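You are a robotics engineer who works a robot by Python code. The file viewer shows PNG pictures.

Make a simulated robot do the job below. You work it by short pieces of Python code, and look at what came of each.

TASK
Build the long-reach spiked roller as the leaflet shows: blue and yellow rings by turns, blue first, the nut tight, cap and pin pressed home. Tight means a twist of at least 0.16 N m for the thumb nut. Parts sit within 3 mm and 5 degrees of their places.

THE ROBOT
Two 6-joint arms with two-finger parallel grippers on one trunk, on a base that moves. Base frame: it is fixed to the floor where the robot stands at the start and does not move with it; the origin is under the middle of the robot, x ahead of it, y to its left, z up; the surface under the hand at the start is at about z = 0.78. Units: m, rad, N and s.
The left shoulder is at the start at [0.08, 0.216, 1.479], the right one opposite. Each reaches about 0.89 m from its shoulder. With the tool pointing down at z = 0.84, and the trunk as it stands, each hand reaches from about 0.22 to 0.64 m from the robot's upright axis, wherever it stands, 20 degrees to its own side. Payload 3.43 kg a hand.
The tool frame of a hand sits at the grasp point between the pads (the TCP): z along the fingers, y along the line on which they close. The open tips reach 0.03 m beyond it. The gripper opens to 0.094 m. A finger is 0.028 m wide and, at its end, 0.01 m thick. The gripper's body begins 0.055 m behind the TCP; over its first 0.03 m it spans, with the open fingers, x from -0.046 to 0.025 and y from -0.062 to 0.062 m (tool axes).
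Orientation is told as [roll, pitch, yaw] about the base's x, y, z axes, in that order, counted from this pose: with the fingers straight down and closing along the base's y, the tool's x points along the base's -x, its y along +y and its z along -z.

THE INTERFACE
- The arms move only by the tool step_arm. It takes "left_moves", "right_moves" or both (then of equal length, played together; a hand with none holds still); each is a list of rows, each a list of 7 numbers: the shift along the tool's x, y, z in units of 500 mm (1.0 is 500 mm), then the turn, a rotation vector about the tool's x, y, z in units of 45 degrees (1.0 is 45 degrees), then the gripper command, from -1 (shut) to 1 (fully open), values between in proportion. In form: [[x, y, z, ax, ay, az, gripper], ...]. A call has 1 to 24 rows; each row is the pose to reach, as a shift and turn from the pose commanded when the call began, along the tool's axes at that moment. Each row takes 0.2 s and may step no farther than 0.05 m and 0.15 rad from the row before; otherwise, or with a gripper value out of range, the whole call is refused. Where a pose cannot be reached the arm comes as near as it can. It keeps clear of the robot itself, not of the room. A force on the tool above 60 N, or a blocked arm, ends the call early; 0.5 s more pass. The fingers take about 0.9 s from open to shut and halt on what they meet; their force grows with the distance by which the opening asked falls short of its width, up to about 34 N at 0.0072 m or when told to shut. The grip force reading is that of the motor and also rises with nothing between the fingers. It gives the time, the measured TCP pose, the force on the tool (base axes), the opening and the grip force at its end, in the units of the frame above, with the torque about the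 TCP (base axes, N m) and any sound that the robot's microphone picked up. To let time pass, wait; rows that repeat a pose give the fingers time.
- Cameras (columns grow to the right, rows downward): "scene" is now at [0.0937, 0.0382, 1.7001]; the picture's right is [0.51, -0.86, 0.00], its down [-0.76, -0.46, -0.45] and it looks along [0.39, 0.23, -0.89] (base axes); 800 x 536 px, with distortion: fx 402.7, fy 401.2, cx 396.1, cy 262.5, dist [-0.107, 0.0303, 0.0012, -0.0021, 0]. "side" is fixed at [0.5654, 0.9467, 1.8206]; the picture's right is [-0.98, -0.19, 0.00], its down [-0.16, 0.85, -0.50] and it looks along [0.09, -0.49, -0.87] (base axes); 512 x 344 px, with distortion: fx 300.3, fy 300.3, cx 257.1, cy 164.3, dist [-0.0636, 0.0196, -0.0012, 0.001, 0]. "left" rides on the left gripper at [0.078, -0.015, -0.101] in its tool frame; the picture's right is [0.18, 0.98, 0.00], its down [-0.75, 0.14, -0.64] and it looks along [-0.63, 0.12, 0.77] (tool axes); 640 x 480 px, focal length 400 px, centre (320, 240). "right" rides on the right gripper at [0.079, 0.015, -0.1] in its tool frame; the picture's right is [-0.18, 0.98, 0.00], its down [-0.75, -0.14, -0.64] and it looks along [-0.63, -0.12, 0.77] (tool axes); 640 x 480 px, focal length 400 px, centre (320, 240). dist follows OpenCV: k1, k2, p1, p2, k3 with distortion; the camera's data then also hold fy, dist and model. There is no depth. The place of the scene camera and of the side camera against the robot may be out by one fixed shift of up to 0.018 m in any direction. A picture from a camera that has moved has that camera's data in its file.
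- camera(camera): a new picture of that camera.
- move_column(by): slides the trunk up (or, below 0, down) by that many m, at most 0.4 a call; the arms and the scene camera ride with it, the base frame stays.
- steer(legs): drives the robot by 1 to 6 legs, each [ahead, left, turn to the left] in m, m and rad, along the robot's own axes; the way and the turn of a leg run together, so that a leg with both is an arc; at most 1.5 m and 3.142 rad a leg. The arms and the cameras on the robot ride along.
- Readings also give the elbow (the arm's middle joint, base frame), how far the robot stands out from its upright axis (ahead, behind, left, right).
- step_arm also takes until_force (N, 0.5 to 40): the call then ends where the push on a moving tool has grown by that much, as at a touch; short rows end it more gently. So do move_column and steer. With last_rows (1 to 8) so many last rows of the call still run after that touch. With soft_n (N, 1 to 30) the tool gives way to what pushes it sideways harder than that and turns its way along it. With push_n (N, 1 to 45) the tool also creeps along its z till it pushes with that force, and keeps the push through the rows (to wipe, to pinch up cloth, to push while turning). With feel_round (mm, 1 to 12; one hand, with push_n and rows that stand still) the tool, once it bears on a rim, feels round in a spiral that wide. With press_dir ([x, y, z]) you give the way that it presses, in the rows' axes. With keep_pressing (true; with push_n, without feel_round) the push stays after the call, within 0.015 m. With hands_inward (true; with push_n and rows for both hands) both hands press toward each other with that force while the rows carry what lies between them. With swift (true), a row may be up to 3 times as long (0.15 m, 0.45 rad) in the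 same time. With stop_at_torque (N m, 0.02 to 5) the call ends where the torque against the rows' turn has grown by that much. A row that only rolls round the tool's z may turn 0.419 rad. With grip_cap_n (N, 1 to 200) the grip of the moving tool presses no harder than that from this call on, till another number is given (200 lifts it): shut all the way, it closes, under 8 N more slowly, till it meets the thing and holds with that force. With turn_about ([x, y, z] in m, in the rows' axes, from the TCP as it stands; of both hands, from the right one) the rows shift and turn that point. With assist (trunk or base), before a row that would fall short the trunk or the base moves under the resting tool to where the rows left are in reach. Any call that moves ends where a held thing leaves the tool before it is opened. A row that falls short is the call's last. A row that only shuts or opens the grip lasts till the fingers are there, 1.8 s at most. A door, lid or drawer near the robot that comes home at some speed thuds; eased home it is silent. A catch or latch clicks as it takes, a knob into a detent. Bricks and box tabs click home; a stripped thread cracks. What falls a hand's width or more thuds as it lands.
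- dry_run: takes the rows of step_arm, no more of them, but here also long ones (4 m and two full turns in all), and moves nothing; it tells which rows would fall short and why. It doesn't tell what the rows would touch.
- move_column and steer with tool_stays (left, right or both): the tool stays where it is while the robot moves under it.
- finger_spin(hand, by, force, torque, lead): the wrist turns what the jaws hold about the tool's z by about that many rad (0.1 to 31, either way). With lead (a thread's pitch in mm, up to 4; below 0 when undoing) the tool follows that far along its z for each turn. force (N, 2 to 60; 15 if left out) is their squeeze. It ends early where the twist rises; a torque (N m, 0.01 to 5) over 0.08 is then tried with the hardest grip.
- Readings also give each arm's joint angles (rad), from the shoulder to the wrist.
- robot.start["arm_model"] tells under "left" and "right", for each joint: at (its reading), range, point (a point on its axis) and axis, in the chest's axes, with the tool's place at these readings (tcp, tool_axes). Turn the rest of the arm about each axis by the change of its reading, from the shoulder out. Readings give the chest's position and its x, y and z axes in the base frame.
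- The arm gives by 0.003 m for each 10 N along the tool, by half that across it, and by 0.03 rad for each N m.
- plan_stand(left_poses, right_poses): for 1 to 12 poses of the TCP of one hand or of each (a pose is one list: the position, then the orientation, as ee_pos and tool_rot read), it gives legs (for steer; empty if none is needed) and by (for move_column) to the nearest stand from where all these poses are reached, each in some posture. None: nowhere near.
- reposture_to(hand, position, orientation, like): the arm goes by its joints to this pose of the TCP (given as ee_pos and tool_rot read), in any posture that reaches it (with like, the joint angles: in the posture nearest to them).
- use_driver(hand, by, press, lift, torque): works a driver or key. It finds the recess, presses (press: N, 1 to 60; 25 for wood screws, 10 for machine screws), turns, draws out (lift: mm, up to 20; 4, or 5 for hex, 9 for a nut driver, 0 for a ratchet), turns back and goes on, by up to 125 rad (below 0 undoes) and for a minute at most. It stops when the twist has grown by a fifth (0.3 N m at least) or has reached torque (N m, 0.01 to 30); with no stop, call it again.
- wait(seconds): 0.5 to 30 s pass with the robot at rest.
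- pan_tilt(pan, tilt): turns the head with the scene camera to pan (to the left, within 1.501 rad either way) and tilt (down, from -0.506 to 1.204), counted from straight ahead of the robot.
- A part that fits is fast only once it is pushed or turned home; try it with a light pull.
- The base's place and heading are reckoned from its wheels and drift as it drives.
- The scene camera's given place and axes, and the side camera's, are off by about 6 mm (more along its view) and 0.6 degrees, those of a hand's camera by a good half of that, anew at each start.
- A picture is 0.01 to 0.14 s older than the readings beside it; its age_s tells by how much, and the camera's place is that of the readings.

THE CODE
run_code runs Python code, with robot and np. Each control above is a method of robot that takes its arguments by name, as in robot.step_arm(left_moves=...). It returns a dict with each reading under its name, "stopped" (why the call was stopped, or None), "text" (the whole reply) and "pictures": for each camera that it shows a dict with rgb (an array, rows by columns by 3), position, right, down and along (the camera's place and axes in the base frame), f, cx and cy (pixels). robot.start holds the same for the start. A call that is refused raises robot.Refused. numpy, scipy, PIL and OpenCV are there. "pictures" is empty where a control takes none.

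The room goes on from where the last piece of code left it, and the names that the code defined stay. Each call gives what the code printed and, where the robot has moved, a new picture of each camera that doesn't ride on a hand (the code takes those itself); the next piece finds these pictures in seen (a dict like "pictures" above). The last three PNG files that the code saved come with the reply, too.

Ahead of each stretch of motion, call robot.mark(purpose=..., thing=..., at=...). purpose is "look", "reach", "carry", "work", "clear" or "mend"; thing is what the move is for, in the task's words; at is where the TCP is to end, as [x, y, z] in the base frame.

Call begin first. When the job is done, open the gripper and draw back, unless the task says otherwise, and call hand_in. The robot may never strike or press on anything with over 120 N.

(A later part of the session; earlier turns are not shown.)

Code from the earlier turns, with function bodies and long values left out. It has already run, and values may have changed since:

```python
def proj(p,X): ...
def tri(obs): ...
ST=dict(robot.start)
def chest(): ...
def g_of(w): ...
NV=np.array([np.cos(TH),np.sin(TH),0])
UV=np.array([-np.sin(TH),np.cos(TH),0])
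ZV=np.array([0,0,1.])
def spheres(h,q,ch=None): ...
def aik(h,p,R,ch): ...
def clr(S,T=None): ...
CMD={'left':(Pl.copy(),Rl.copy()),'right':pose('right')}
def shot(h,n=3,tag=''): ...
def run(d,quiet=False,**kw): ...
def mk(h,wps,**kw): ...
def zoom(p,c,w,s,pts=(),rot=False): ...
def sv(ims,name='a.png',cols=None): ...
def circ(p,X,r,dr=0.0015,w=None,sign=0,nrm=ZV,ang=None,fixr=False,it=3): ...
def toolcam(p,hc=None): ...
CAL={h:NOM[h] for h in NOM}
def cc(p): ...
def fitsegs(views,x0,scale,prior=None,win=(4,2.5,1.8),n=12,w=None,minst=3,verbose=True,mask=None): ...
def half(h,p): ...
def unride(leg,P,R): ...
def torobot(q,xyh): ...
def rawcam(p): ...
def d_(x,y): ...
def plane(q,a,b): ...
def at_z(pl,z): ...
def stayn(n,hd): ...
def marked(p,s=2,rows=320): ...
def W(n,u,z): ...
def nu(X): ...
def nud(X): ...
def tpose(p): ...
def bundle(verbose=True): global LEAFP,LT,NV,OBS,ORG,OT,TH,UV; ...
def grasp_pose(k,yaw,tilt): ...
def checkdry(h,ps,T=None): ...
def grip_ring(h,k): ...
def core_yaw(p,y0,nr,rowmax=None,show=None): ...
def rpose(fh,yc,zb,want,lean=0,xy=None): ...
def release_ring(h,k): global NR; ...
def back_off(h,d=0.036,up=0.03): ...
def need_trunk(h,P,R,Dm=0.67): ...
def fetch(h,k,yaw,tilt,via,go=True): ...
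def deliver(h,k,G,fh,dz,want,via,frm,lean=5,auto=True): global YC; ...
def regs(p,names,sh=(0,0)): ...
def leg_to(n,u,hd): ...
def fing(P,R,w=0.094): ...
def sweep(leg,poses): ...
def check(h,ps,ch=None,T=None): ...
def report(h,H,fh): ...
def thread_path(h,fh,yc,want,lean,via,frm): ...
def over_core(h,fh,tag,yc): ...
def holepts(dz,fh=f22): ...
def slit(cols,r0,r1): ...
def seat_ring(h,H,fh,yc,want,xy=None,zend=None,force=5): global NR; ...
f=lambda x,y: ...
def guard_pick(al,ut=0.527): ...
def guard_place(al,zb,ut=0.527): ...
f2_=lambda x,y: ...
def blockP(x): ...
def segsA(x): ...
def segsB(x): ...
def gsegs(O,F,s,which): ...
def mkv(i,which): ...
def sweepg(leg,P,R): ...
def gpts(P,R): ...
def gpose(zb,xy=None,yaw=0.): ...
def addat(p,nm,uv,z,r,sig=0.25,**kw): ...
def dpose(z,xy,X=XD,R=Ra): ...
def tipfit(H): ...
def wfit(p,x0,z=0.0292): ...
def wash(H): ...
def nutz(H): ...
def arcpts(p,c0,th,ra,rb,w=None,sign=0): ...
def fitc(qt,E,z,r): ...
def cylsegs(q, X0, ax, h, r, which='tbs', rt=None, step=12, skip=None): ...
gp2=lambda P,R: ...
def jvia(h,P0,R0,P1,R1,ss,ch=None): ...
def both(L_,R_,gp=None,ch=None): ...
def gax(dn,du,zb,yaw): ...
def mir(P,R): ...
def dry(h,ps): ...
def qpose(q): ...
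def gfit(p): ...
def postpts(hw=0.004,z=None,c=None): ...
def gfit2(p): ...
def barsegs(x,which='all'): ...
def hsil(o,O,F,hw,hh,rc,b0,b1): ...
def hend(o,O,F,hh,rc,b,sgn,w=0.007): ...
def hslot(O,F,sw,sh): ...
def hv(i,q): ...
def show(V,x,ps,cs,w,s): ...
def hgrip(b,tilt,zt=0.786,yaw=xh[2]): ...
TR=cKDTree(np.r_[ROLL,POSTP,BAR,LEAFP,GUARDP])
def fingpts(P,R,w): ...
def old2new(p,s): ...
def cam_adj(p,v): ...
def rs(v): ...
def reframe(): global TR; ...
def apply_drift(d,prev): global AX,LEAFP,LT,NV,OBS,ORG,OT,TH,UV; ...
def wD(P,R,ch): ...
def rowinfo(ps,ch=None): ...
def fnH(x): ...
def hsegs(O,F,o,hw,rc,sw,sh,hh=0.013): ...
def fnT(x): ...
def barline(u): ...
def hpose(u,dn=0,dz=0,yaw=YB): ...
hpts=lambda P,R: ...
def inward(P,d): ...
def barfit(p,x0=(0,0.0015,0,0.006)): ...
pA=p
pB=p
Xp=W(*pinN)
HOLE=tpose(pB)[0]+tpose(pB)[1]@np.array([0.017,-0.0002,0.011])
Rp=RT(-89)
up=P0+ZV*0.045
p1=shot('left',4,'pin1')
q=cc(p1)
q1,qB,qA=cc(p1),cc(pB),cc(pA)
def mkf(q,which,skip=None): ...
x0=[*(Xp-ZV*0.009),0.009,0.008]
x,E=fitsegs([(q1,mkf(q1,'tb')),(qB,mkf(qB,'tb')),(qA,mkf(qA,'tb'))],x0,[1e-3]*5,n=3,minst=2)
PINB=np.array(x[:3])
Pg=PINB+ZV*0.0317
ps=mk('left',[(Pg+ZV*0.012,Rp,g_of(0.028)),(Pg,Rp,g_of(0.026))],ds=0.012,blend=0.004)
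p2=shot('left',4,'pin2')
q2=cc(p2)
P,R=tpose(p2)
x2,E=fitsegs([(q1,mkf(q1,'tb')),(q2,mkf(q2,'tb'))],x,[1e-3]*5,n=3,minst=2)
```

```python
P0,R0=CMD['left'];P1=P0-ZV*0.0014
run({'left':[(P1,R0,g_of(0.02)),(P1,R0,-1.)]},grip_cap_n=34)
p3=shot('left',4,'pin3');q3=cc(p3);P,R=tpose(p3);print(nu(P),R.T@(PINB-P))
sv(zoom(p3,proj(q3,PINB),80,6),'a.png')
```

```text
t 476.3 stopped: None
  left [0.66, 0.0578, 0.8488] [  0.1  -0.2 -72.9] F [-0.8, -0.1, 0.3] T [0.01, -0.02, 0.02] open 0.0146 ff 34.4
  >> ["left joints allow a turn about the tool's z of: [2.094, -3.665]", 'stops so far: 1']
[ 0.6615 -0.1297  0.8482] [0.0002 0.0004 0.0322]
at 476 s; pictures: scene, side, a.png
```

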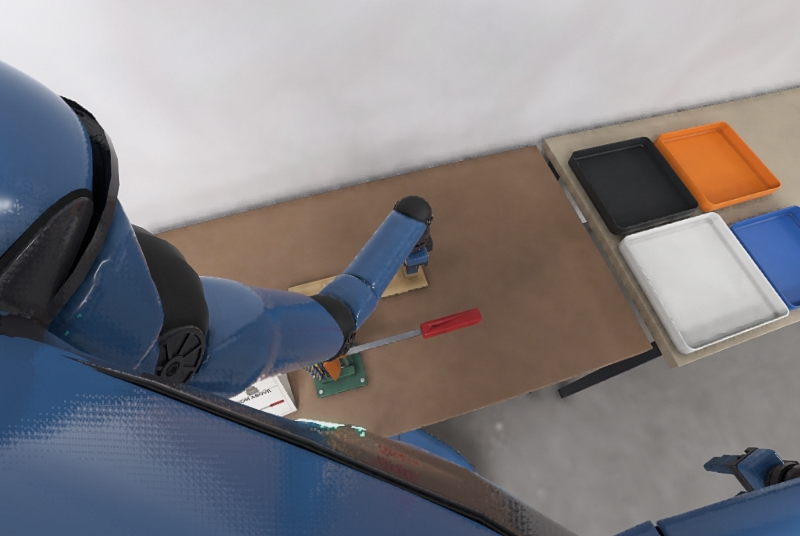

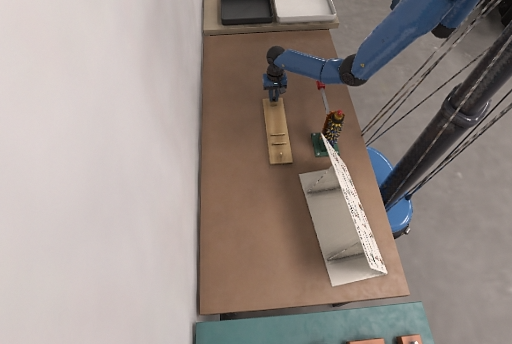

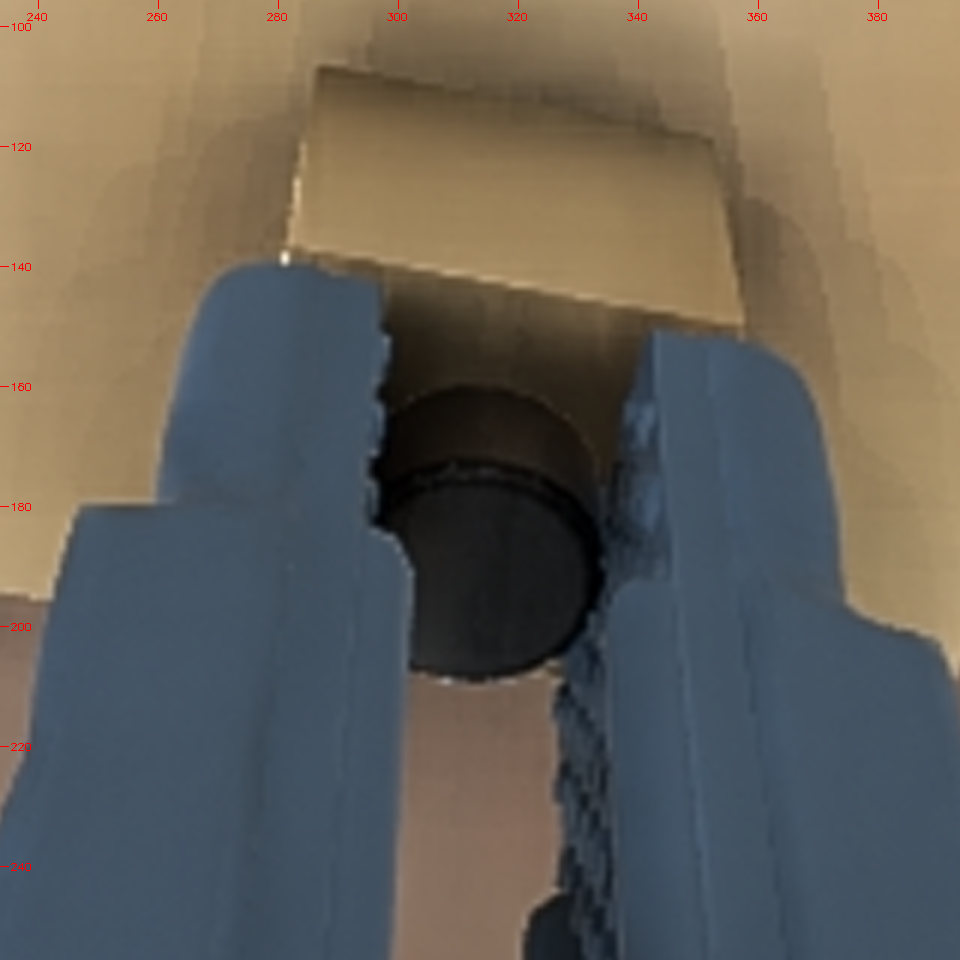

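```python
P0,R0=CMD['left']
Ph=W(0.4719,-0.1193,1.0)
robot.mark(purpose='carry',thing='pin',at=[float(v) for v in W(0.4719,-0.1193,0.952)])
ps=[(P0+ZV*d,R0,-1.) for d in (0.004,0.011,0.02,0.03,0.04)]
r=run({'left':ps},until_force=8)
p4=shot('left',4,'pin4');sv(zoom(p4,(315,150),60,8),'a.png')
if not r['stopped'] and ST['left_opening']>0.012:
    ps=mk('left',[(W(0.655,-0.129,0.93),Rp,-1.),(W(0.57,-0.124,1.003),Rp,-1.),(Ph,Rp,-1.)],blend=0.03)
    ch=chest()
    ok=True
    for P,R,gg in ps:
        q=aik('left',P,R,ch);c_=None if q is None else clr(spheres('left',q,ch),TR);print(nu(P).round(3),c_,None if q is None else q.round(2));ok&=(q is not None and c_>0.03)
    t=dry('left',ps);print(t)
    if ok and t.startswith('every'):
        run({'left':ps});p5=shot('left',6,'pin5');sv(p5['rgb'],'b.png');sv(zoom(p5,(312,145),60,8),'c.png')
```

```text
t 478.4 stopped: None
  left [0.6611, 0.0594, 0.8869] [  0.1  -0.2 -72.9] F [0.0, 0.2, 0.3] T [0.01, -0.01, 0.01] open 0.0146 ff 34.1
  >> ["left joints allow a turn about the tool's z of: [2.094, -3.665]", 'stops so far: 1']
[ 0.658 -0.129  0.908] 0.06522634043929004 [ 0.05  0.19  0.    1.37  0.   -1.56 -0.79]
[ 0.642 -0.128  0.939] 0.0644923025986584 [ 0.03  0.14  0.    1.52  0.   -1.67 -0.77]
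[ 0.615 -0.127  0.965] 0.06495171684629995 [-0.02  0.09  0.    1.67  0.   -1.76 -0.72]
[ 0.586 -0.125  0.988] 0.06834696947953192 [-0.07  0.04  0.    1.8   0.   -1.84 -0.67]
[ 0.554 -0.123  1.001] 0.07302742559395593 [-0.14 -0.01  0.    1.9   0.   -1.89 -0.6 ]
[ 0.517 -0.121  1.001] 0.07943689504611964 [-0.23 -0.06  0.    1.96  0.   -1.9  -0.51]
[ 0.487 -0.12   1.   ] 0.08563702079553338 [-0.31 -0.11  0.    2.    0.   -1.89 -0.43]
[ 0.472 -0.119  1.   ] 0.0887516287886156 [-0.36 -0.13  0.    2.02  0.   -1.89 -0.38]
every row is in reach
t 480.3 stopped: None
  left [0.4735, 0.0148, 1.001] [  0.1  -0.2 -72.9] F [-0.1, 0.1, -1.1] T [-0.04, 0.01, 0.01] open 0.0146 ff 34.3
  >> ["left joints allow a turn about the tool's z of: [2.618, -3.316]", 'stops so far: 1']
at 480 s; pictures: scene, side, a.png, b.png, c.png
```

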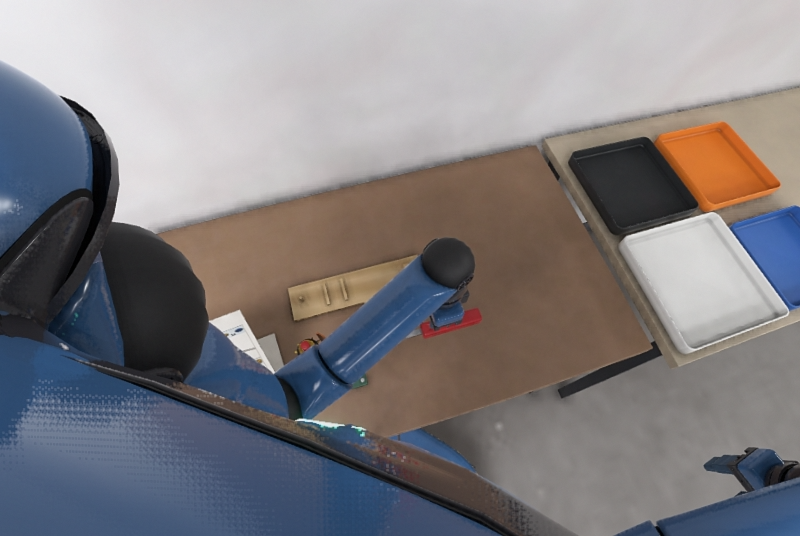

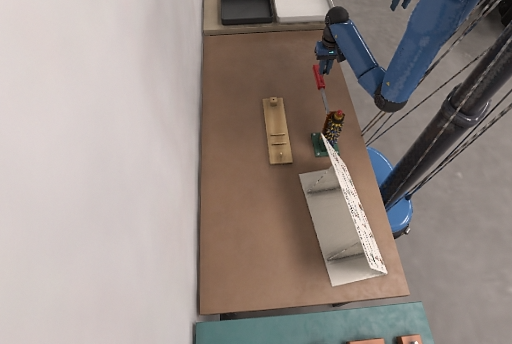

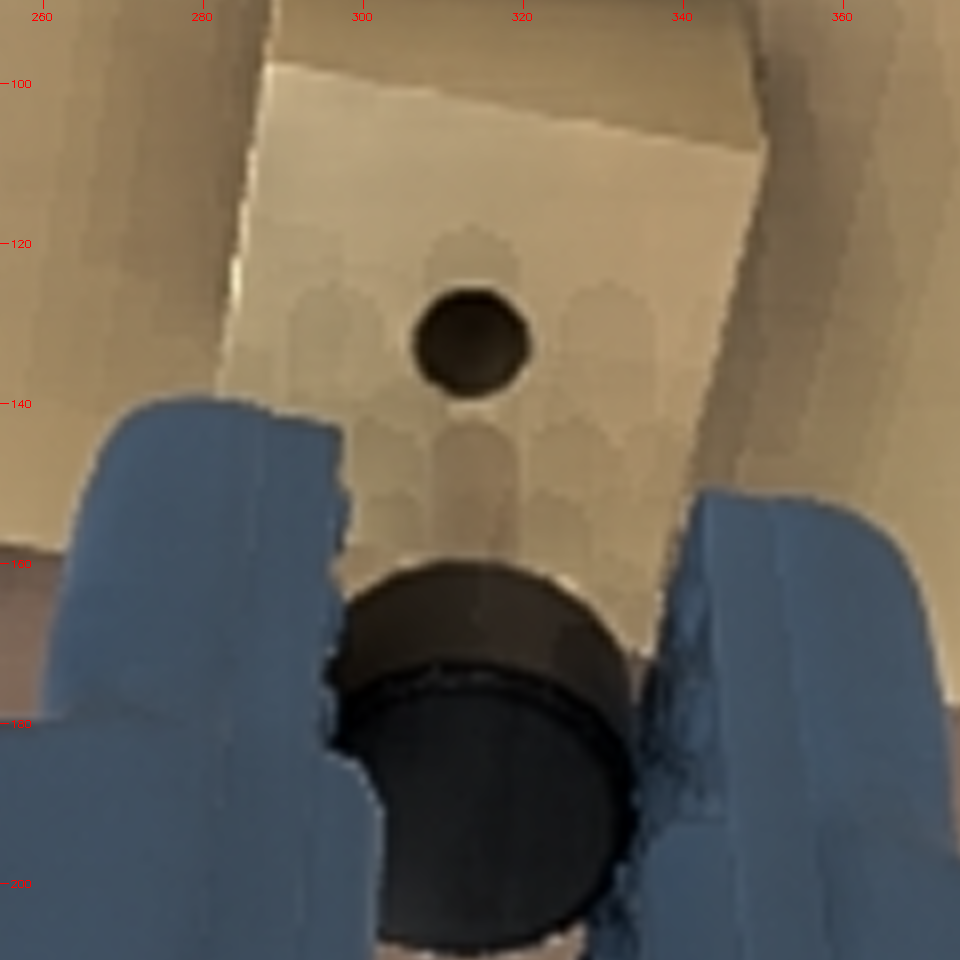

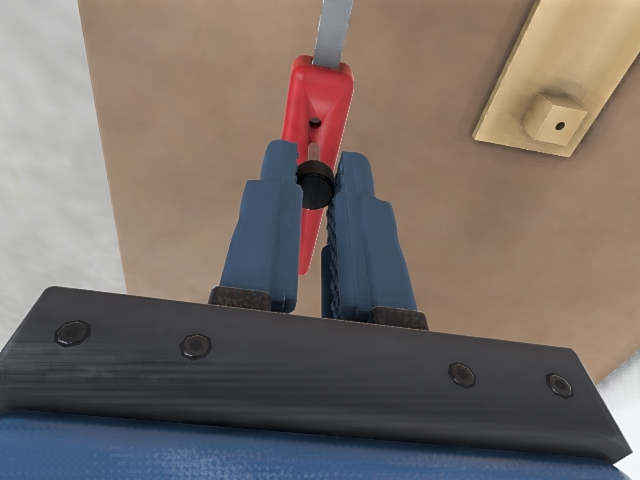

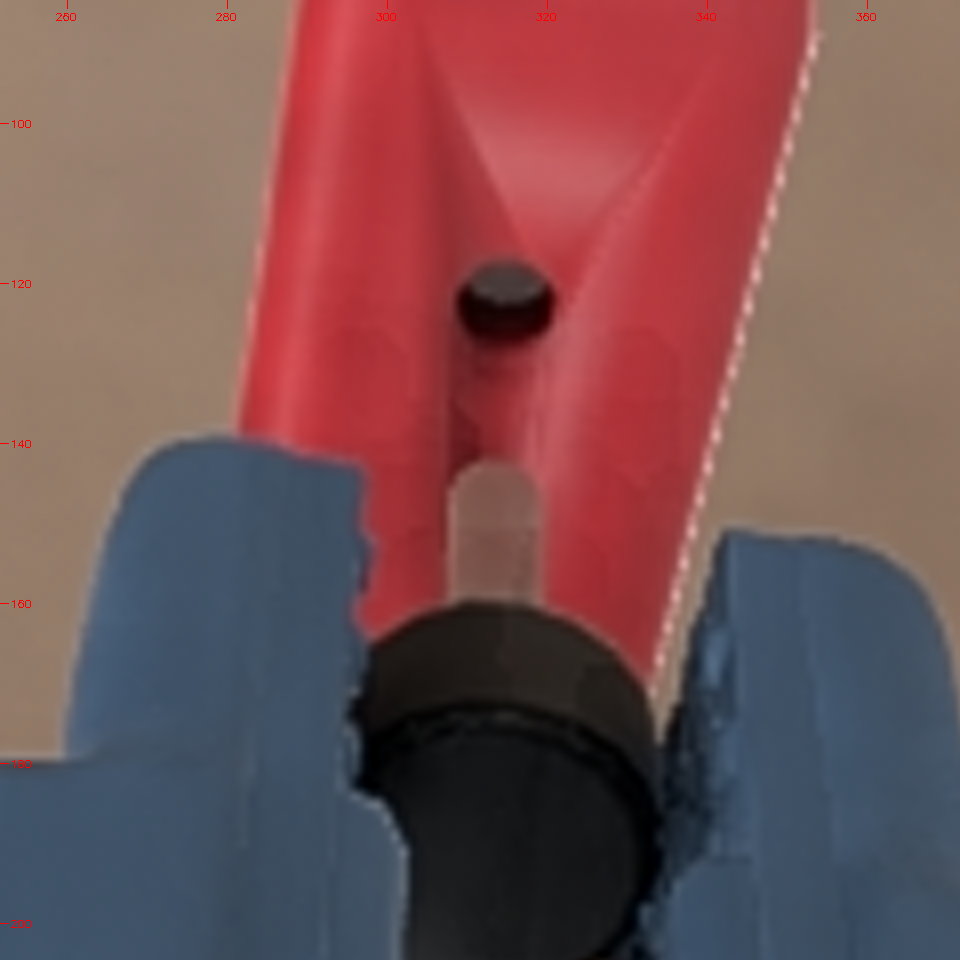

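```python
AX=np.array([0,0,-1.])
P3,R3=tpose(p3);axp=R3.T@ZV;print('pin up axis in tool at grasp',axp)
for pp in (p4,p5):
    qt=toolcam(pp,CAL['left'])
    def fn(v,qt=qt):
        S=cylsegs(qt,np.array([v[0],v[1],0.0316]),axp,0.0098,0.0077,which='b',skip=lambda t:abs(t)>55)
        S+=cylsegs(qt,np.array([v[0],v[1],0.0316]),axp,0.0098,0.0077,which='t',skip=lambda t:abs(t-180)>30)
        return S
    xx,E=fitsegs([(qt,fn)],[0,0],[1e-3]*2,n=3,minst=1.5)
hd=np.array([*xx,0.0316])
# shank sides
d=qt['position']-hd;a_=d-axp*(d@axp);a_/=np.linalg.norm(a_);b_=np.cross(axp,a_)
def fs(v):
    return [(hd-axp*0.011+b_*(v[0]+s*v[1]),hd-axp*0.021+b_*(v[0]+s*v[1])) for s in(1,-1)]
xs,E2=fitsegs([(qt,fs)],[0,0.0025],[1e-3]*2,n=8,minst=1.5,win=(2.5,1.8))
for L in (0.022,0.024,0.026,0.028): print(L,proj(qt,hd-axp*L+a_*0.0025),proj(qt,hd-axp*L+a_*0.002),proj(qt,hd-axp*L))
q5=cc(p5);c5=circ(q5,HOLE,0.0029,dr=0.0012,ang=np.r_[0:360:8]);print(nu(c5['X']),c5['r'],c5['res'])
cB=circ(qB,HOLE,0.0029,dr=0.001,ang=np.r_[0:360:8]);X,e=tri([(q5,c5['uv']),(qB,cB['uv'])]);print(nu(X),e)
P,R=tpose(p5);print('tcp',nu(P),'cmd',nu(CMD['left'][0]),'tip',nu(P+R@(hd-axp*0.025)),'axis',nud(R@axp))
sv(zoom(p5,(314,145),35,13,np.r_[c5['E'],E2[0],E[0]]),'a.png')
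```

```text
pin up axis in tool at grasp [-0.0024  0.0005 -1.    ]
fit [-0.0004 -0.0001] sd [0.0001 0.0001] med res px 0.09 n 44
fit [-0.0006 -0.0001] sd [0.0001 0.0001] med res px 0.14 n 44
fit [-0.0001  0.0026] sd [0.0001 0.0001] med res px 0.09 n 18
0.022 [313.4808 145.1284] [313.4609 146.2172] [313.3818 150.5313]
0.024 [313.5209 142.939 ] [313.5011 144.0222] [313.4224 148.3144]
0.026 [313.5603 140.7887] [313.5406 141.8664] [313.4623 146.1366]
0.028 [313.599  138.6765] [313.5794 139.7485] [313.5015 143.997 ]
[ 0.4711 -0.1196  0.9197] 0.0028425154366396735 0.060910710961866094
[ 0.4716 -0.1198  0.919 ] [np.float64(0.0004085664724747228), np.float64(0.00040856647247486627)]
tcp [ 0.4707 -0.1191  1.0012] cmd [ 0.4719 -0.1193  1.    ] tip [ 0.4707 -0.1197  0.9446] axis [-0.0013 -0.0001  1.    ]
at 480 s; pictures: a.png
```

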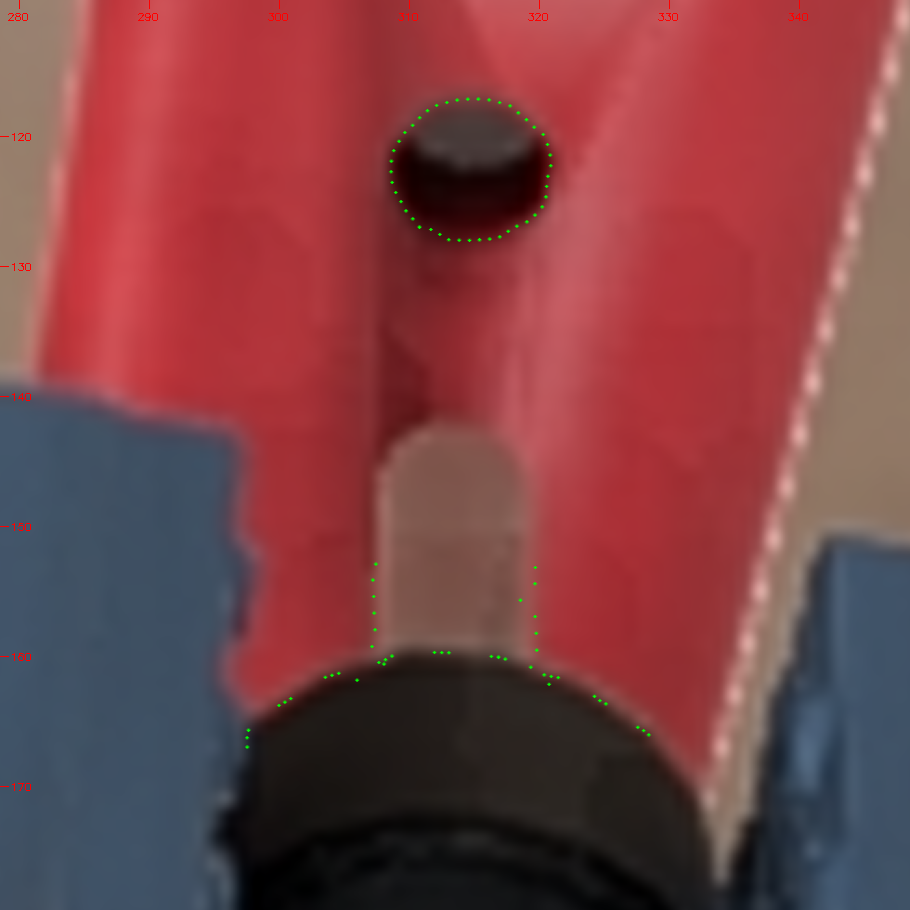

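```python
TIP=hd-axp*0.0255
H5=W(0.4711,-0.1198,0.9195)
half('left',p5)
def ppose(X,dz,R=None):
    R=Rp if R is None else R;return X+ZV*dz-R@TIP,R
ps=mk('left',[(*ppose(H5,0.0035),-1.)],ds=0.01)
run({'left':ps},until_force=3)
p6=shot('left',6,'pin6');q6=cc(p6);P,R=tpose(p6)
c6=circ(q6,H5,0.00285,dr=0.001,ang=np.r_[0:360:8],fixr=True)
print('tcp',nu(P),'cmd',nu(CMD['left'][0]),'tip',nu(P+R@TIP),'axis',nud(R@axp),'hole',nu(c6['X']),c6['res'])
th=np.radians(np.arange(0,360,15));ring=lambda X,r:X+r*(np.outer(np.cos(th),NV)+np.outer(np.sin(th),UV))
sv([zoom(p6,(314,145),22,14),zoom(p6,(314,145),22,14,proj(q6,ring(H5,0.00285)))],'a.png')
```

```text
t 481.5 stopped: None
  left [0.4755, 0.0156, 0.9799] [  0.   -0.2 -72.9] F [0.3, 0.1, -0.6] T [0.02, 0.02, 0.01] open 0.0146 ff 33.8
  >> ["left joints allow a turn about the tool's z of: [2.618, -3.316]", 'stops so far: 1']
tcp [ 0.4718 -0.1185  0.9805] cmd [ 0.4712 -0.1193  0.9801] tip [ 0.4717 -0.1191  0.9234] axis [ 0.001  -0.0003  1.    ] hole [ 0.4717 -0.1193  0.9195] 0.06491672477947726
at 482 s; pictures: scene, side, a.png
```

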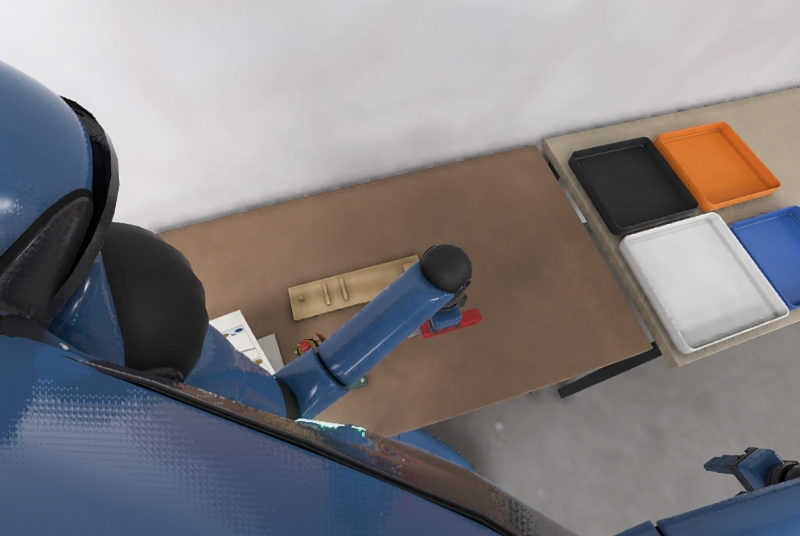

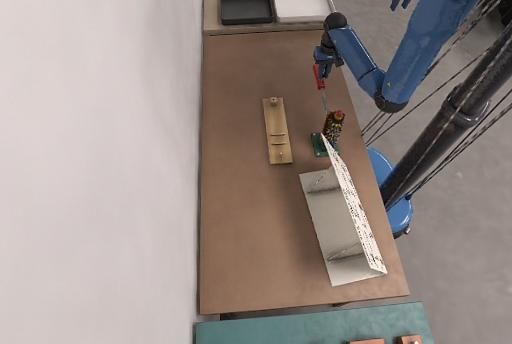

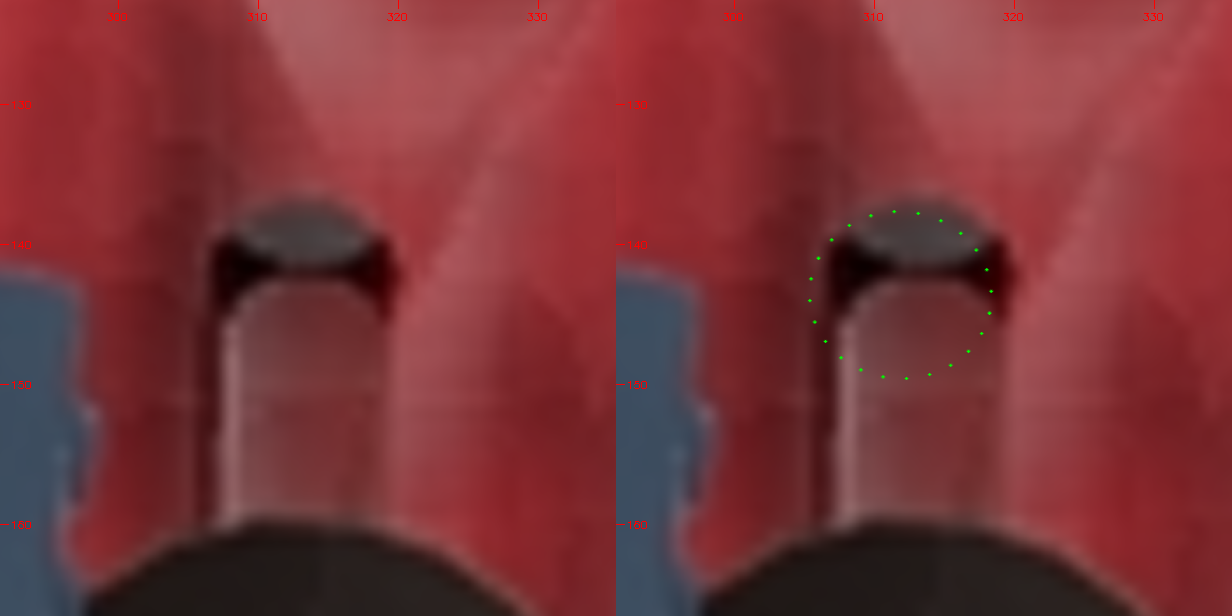

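```python
P0,R0=CMD['left'];Z0=tpose(p6)[0][2]
robot.mark(purpose='work',thing='pin',at=[float(v) for v in P0-ZV*0.0295])
ds=[0.002,0.004,0.006,0.009,0.012,0.015,0.018,0.021,0.024,0.027,0.029,0.031,0.033]
r=run({'left':[(P0-ZV*d-UV*0.0001,R0,-1.) for d in ds]},until_force=5)
p7=shot('left',4,'pin7');P,R=tpose(p7);print('down',Z0-P[2],'tip',nu(P+R@TIP),'F',nud(np.array(ST['left_wrist_force'])))
sv(zoom(p7,(314,150),60,8),'a.png')
```

```text
t 484.0 stopped: stopped in row 10 (left hand): the force on the tool changed by as much as was asked; the commanded pose now lies on the row's line, as far along as the tool got
  left [0.476, 0.0148, 0.9601] [  0.   -0.1 -72.9] F [0.3, -0.1, -3.1] T [0.06, 0.03, -0.01] open 0.0146 ff 34.2
  >> ["left joints allow a turn about the tool's z of: [2.618, -3.316]", 'stops so far: 1', "stopped in row 10 (left hand): the force on the tool changed by as much as was asked; the commanded pose now lies on the row's line, as far along as the tool got"]
down 0.0200601459907509 tip [ 0.4719 -0.1203  0.9034] F [ 0.2606 -0.1791 -3.1   ]
at 484 s; pictures: scene, side, a.png
```

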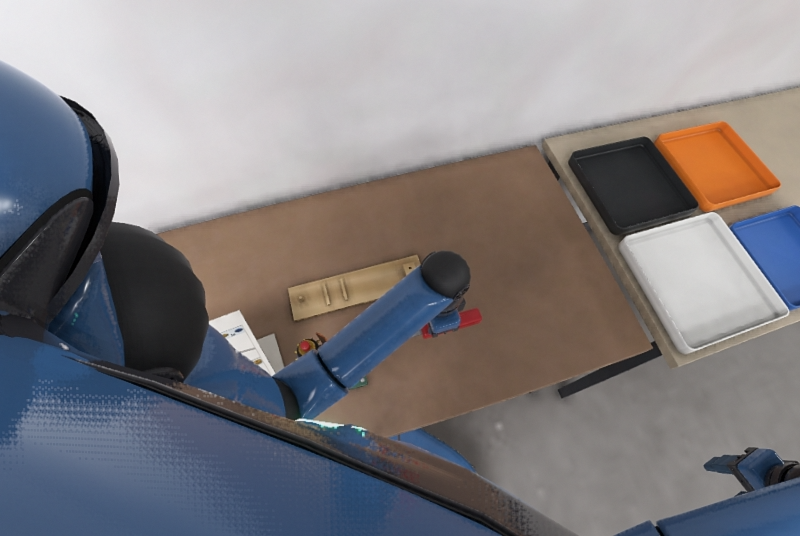

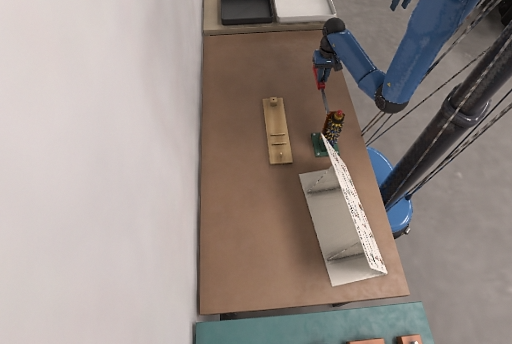

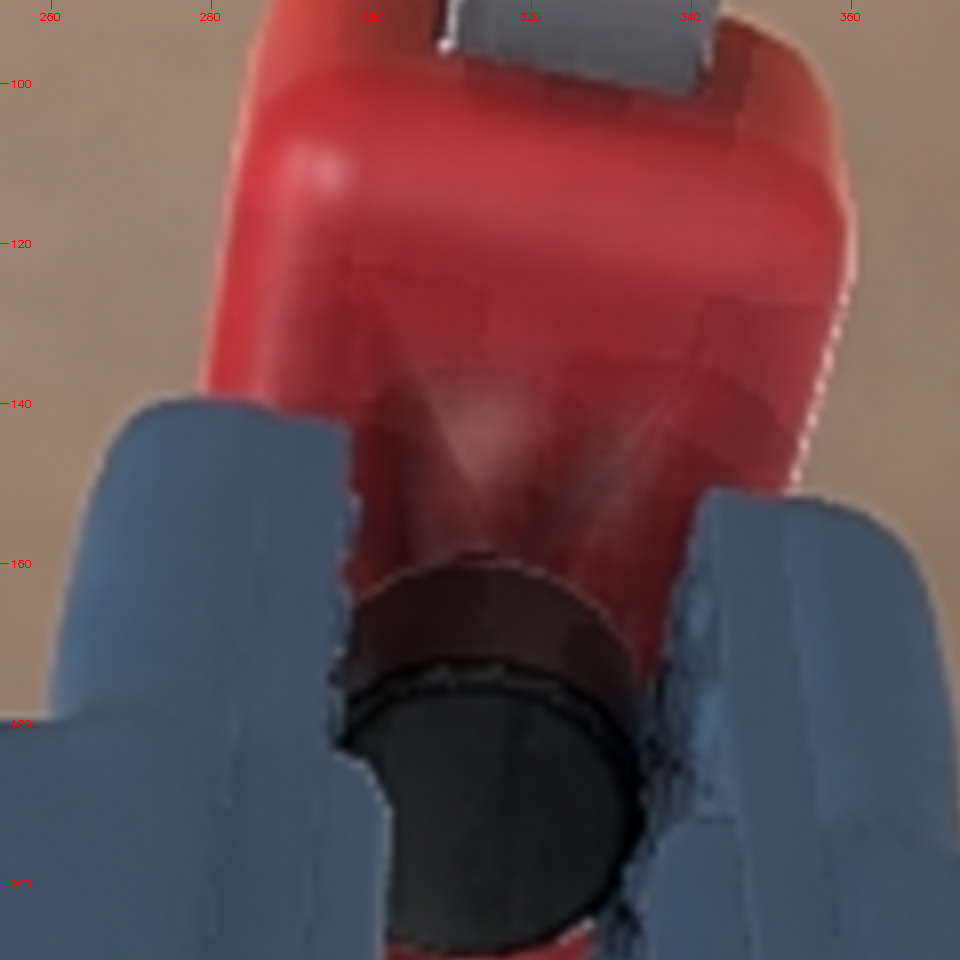

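```python
P0,R0=CMD['left']
r=run({'left':[(P0,R0,-1.)]*10},push_n=25)
print(r['text'])
p8=shot('left',4,'pin8');P,R=tpose(p8);print('down',Z0-P[2],'tip',nu(P+R@TIP),'F',nud(np.array(ST['left_wrist_force'])))
sv([zoom(p7,(314,150),60,8),zoom(p8,(314,150),60,8)],'a.png')
```

```text
t 486.1 stopped: None
  left [0.4757, 0.0143, 0.9494] [  0.1  -0.4 -72.9] F [-1.3, 2.2, 25.1] T [0.14, 0.14, 0.0] open 0.0146 ff 34.0
  >> ["left joints allow a turn about the tool's z of: [2.618, -3.316]", 'heard: snap', 'stops so far: 1']
time: 486.1
left_ee_pos: [0.4757, 0.0143, 0.9494]
left_tool_rot: [0.002, -0.007, -1.272]
left_wrist_force: [-1.3, 2.2, 25.1]
left_mean force: [-0.68, 1.85, 16.6]
left_torque: [0.14, 0.14, 0.0]
left_opening: 0.0146
left_finger_force: 34.0
left_joint angles: [-0.354, -0.143, 0.0, 1.876, 0.002, -1.728, -0.387]
left_elbow: [0.2741, 0.2624, 1.139]
right_ee_pos: [0.1767, -0.4599, 1.0214]
right_tool_rot: [-0.004, -0.107, -1.059]
right_wrist_force: [0.1, 0.6, 0.4]
right_mean force: [-0.02, 0.09, 0.2]
right_torque: [0.01, 0.02, -0.06]
right_opening: 0.0497
right_finger_force: 0.1
right_joint angles: [0.726, -0.026, 0.0, 1.983, 0.017, -1.852, -0.194]
right_elbow: [0.0763, -0.1484, 1.1433]
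left joints allow a turn about the tool's z of: [2.618, -3.316]
trunk travel left (down, up): [-0.835, 0.005]
robot x, y, heading: [0.1035, 0.1058, -0.53]
stands out: [0.415, 0.406, 0.381, 0.501]
chest position: [0.1024, 0.1062, 1.5034]
chest axes: [[0.862, -0.5068, 0.0018], [0.5068, 0.862, 0.0003], [-0.0017, 0.0006, 1.0]]
head pan, tilt: [0.541, 1.101]
heard: snap
stops so far: 1
down 0.03034795215814301 tip [ 0.4715 -0.1211  0.8931] F [-0.6408  2.4737 25.1   ]
at 486 s; pictures: scene, side, a.png
```

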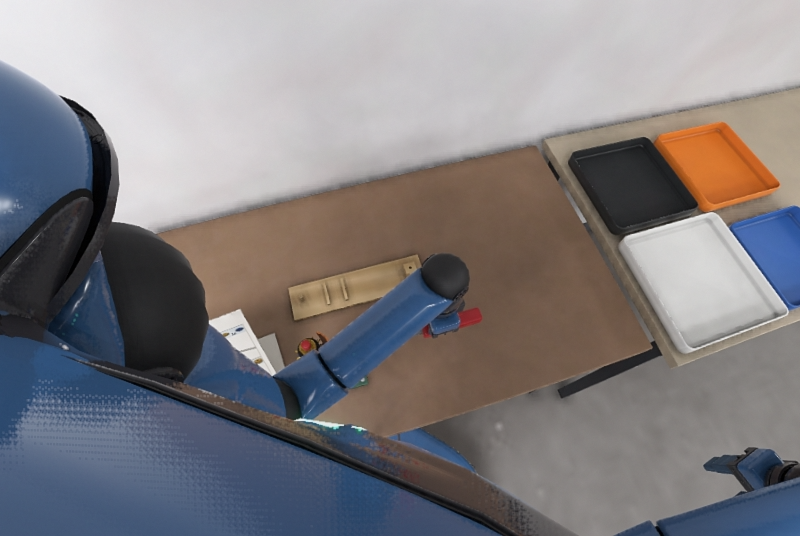

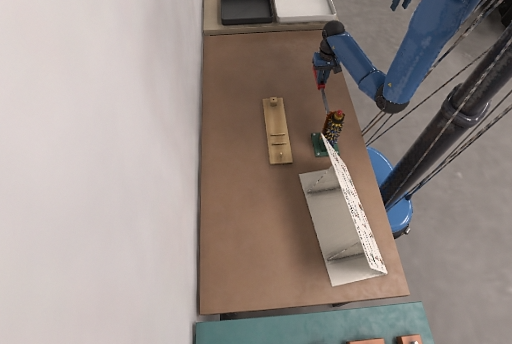

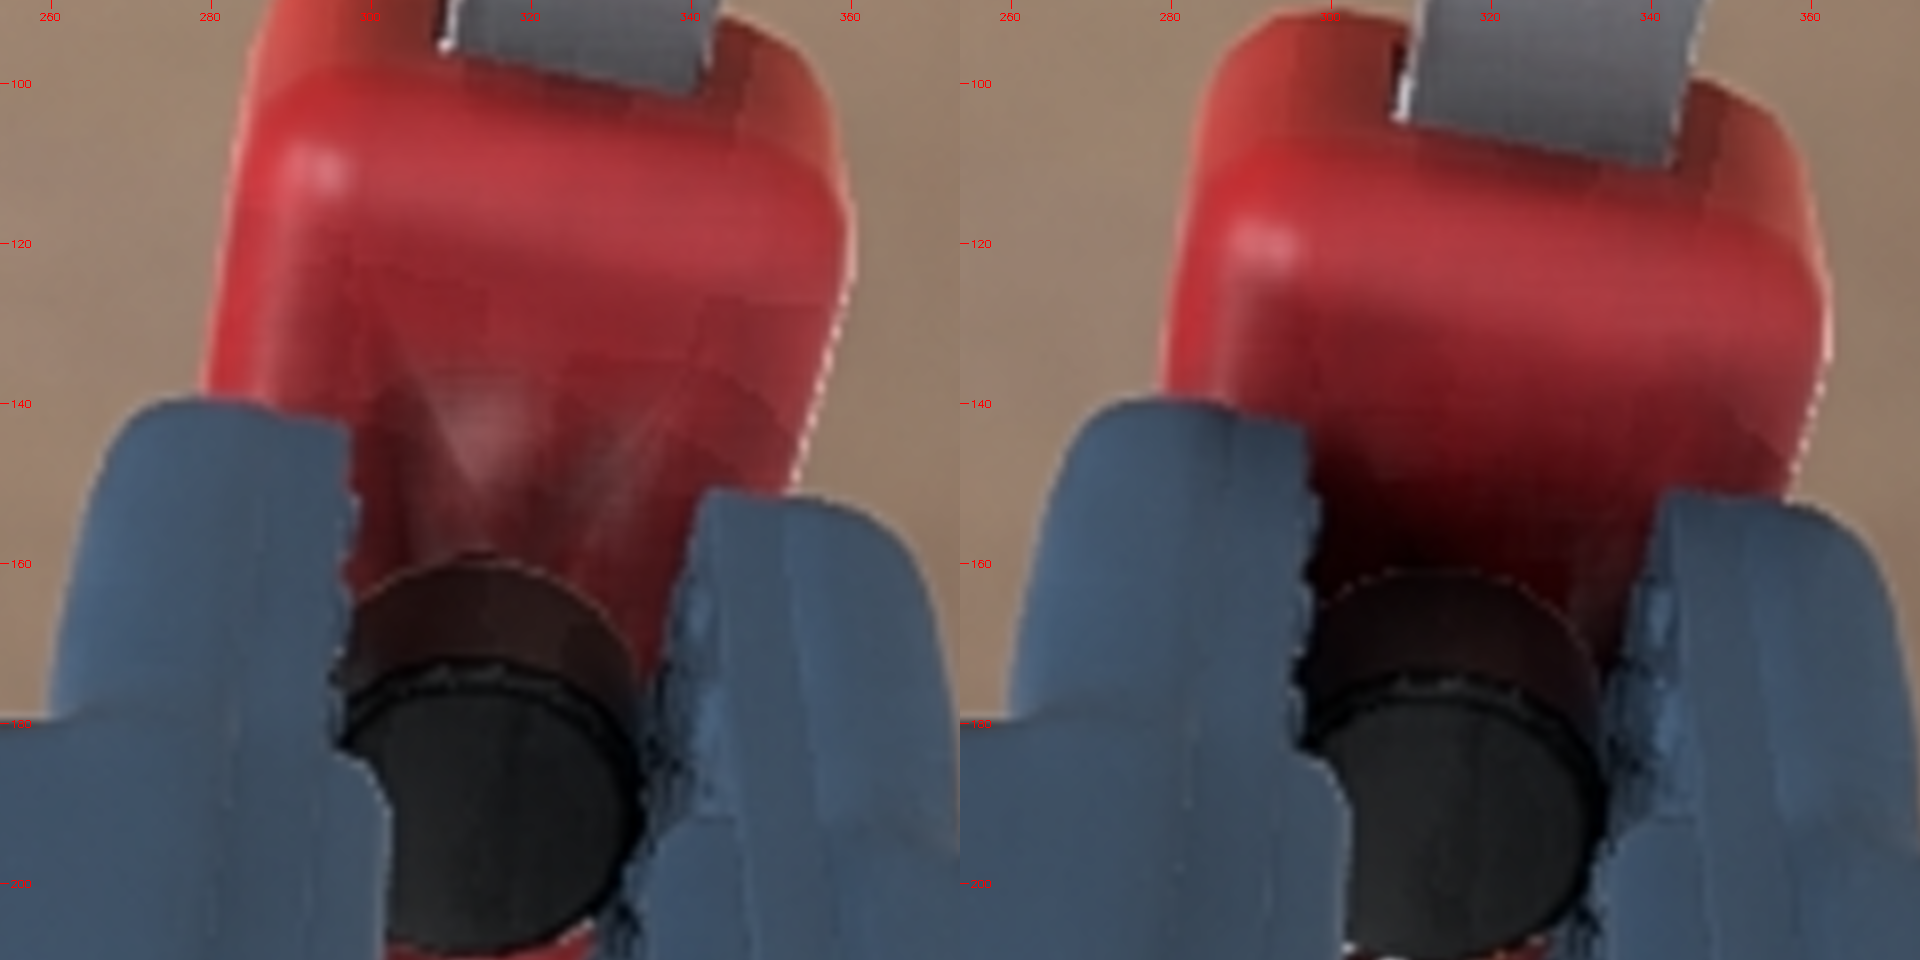

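```python
P0,R0=CMD['left']
r=run({'left':[(P0+ZV*d,R0,-1.) for d in (0.004,0.007,0.009)]})
F1=ST['left_wrist_force'][2];k=(25.1-F1)/0.009;print('k',k)
d=float(np.clip((F1+4)/k,0,0.006));P0,R0=CMD['left']
r=run({'left':[(P0+ZV*d*s,R0,-1.) for s in (0.6,1)]})
p9=shot('left',4,'pin9');P,R=tpose(p9);print('down',Z0-P[2],'F',nud(np.array(ST['left_wrist_force'])))
sv([zoom(p8,(314,150),60,8),zoom(p9,(314,150),60,8)],'a.png')
```

```text
t 487.0 stopped: None
  left [0.4757, 0.0143, 0.9494] [  0.2  -0.3 -72.8] F [0.4, -1.1, 1.2] T [-0.06, -0.04, -0.03] open 0.0146 ff 34.4
  >> ["left joints allow a turn about the tool's z of: [2.618, -3.316]", 'stops so far: 1']
k 2655.555555555556
t 487.6 stopped: None
  left [0.4757, 0.0143, 0.9494] [  0.2  -0.3 -72.8] F [1.8, -2.9, -4.0] T [-0.08, -0.09, -0.02] open 0.0146 ff 34.1
  >> ["left joints allow a turn about the tool's z of: [2.618, -3.316]", 'stops so far: 1']
down 0.030248694420633715 F [ 0.9277 -3.2847 -4.    ]
at 488 s; pictures: scene, side, a.png
```

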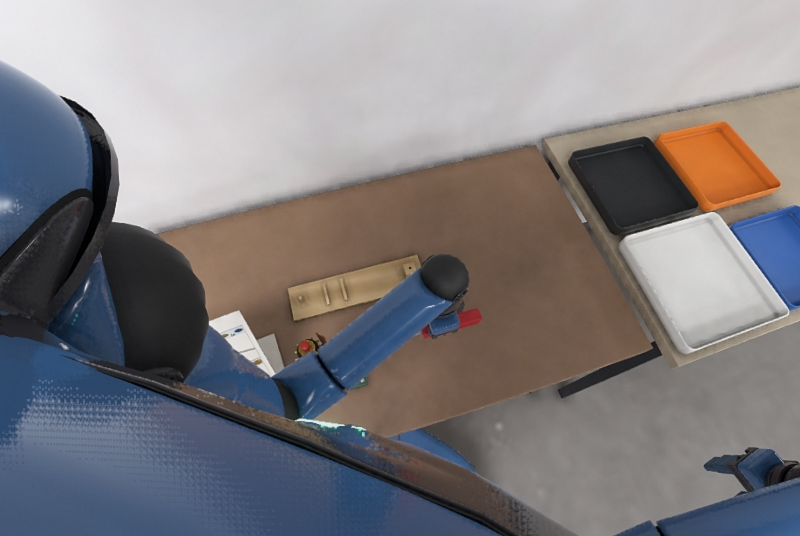

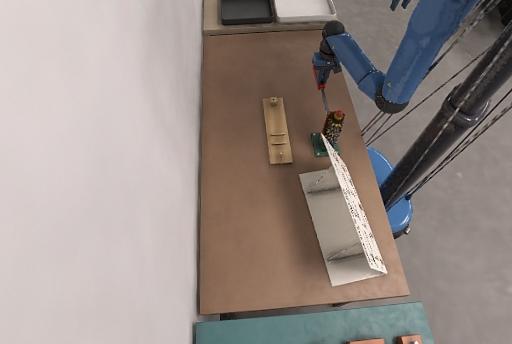

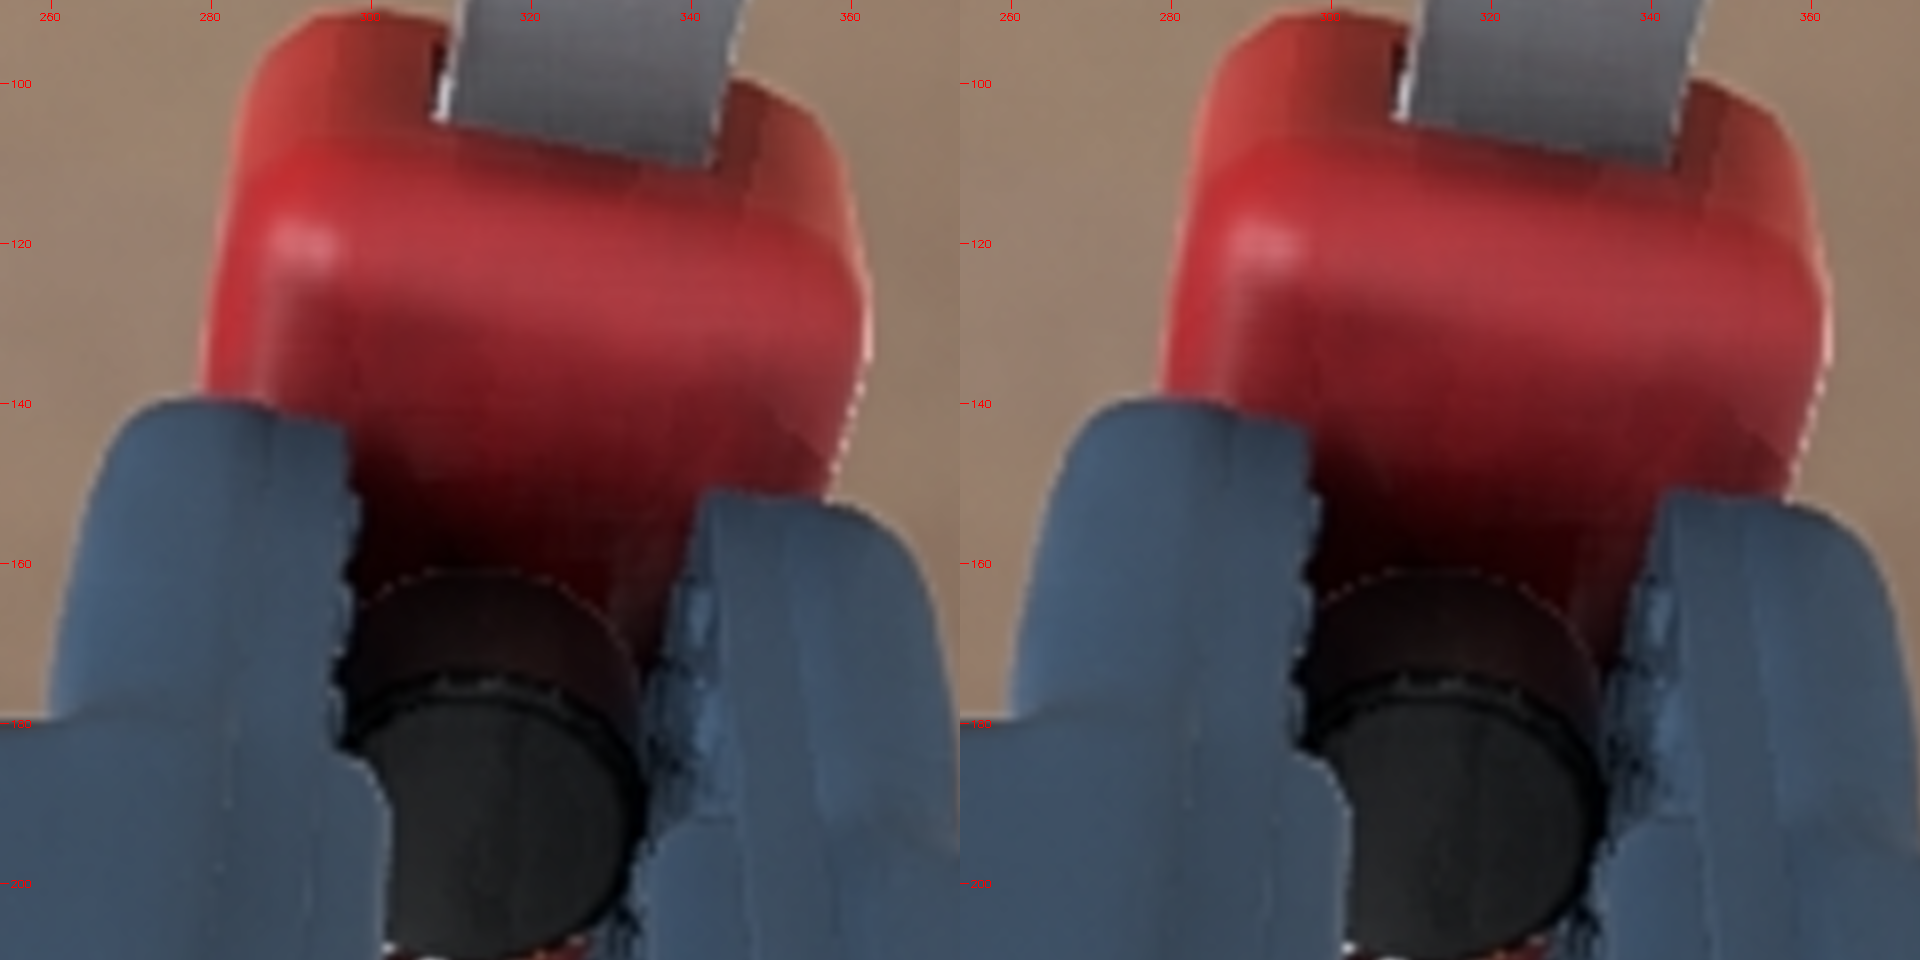

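```python
P0,R0=CMD['left'];g=g_of(0.045)
end=W(0.36,-0.2,1.04)
ps=mk('left',[(P0+ZV*0.05,R0,g),(W(0.43,-0.15,1.04),Rp,g_of(0.06)),(end,Rp,g_of(0.07))],blend=0.025)
ps=[(a,b,max(c,g)) for a,b,c in ps]
ch=chest();ok=True
for P,R,gg in ps:
    q=aik('left',P,R,ch);c_=None if q is None else clr(spheres('left',q,ch),TR);print(nu(P).round(3),c_,None if q is None else q.round(2));ok&=(q is not None and c_>0.03)
t=dry('left',ps);print(t)
if ok and t.startswith('every'):
    robot.mark(purpose='clear',thing='pin',at=[float(v) for v in end])
    run({'left':[(P0,R0,g)]})
    run({'left':ps})
    p10=shot('left',4,'end');sv(p10['rgb'],'a.png')
```

```text
[ 0.472 -0.121  0.981] 0.08704818298581647 [-0.36 -0.14  0.    1.97  0.   -1.82 -0.38]
[ 0.465 -0.125  1.01 ] 0.08908199866569531 [-0.38 -0.12  0.    2.05  0.   -1.92 -0.36]
[ 0.445 -0.139  1.029] 0.09140977300586868 [-0.46 -0.08  0.    2.07 -0.   -1.99 -0.28]
[ 0.42  -0.157  1.039] 0.0967722422531045 [-0.55 -0.04  0.    2.06 -0.   -2.02 -0.19]
[ 0.393 -0.177  1.04 ] 0.10285708756311016 [-0.64 -0.    0.    2.02 -0.   -2.02 -0.1 ]
[ 0.371 -0.192  1.04 ] 0.10569093026710363 [-0.71  0.03  0.    1.98 -0.   -2.01 -0.03]
[ 0.36 -0.2   1.04] 0.10808493989158974 [-0.74  0.05  0.    1.96 -0.   -2.01 -0.  ]
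every row is in reach
t 489.0 stopped: None
  left [0.4756, 0.0159, 0.9497] [  0.2  -0.3 -72.8] F [-0.4, -0.3, -0.1] T [0.02, -0.02, 0.0] open 0.0453 ff 0.0
  >> ["left joints allow a turn about the tool's z of: [2.618, -3.316]", 'stops so far: 1']
t 491.5 stopped: None
  left [0.3902, -0.0933, 1.03] [ -0.2   0.7 -72.8] F [0.3, 0.8, -0.3] T [0.01, -0.03, -0.02] open 0.0698 ff 0.1
  >> ["left joints allow a turn about the tool's z of: [2.967, -2.967]", 'stops so far: 1']
at 491 s; pictures: scene, side, a.png
```

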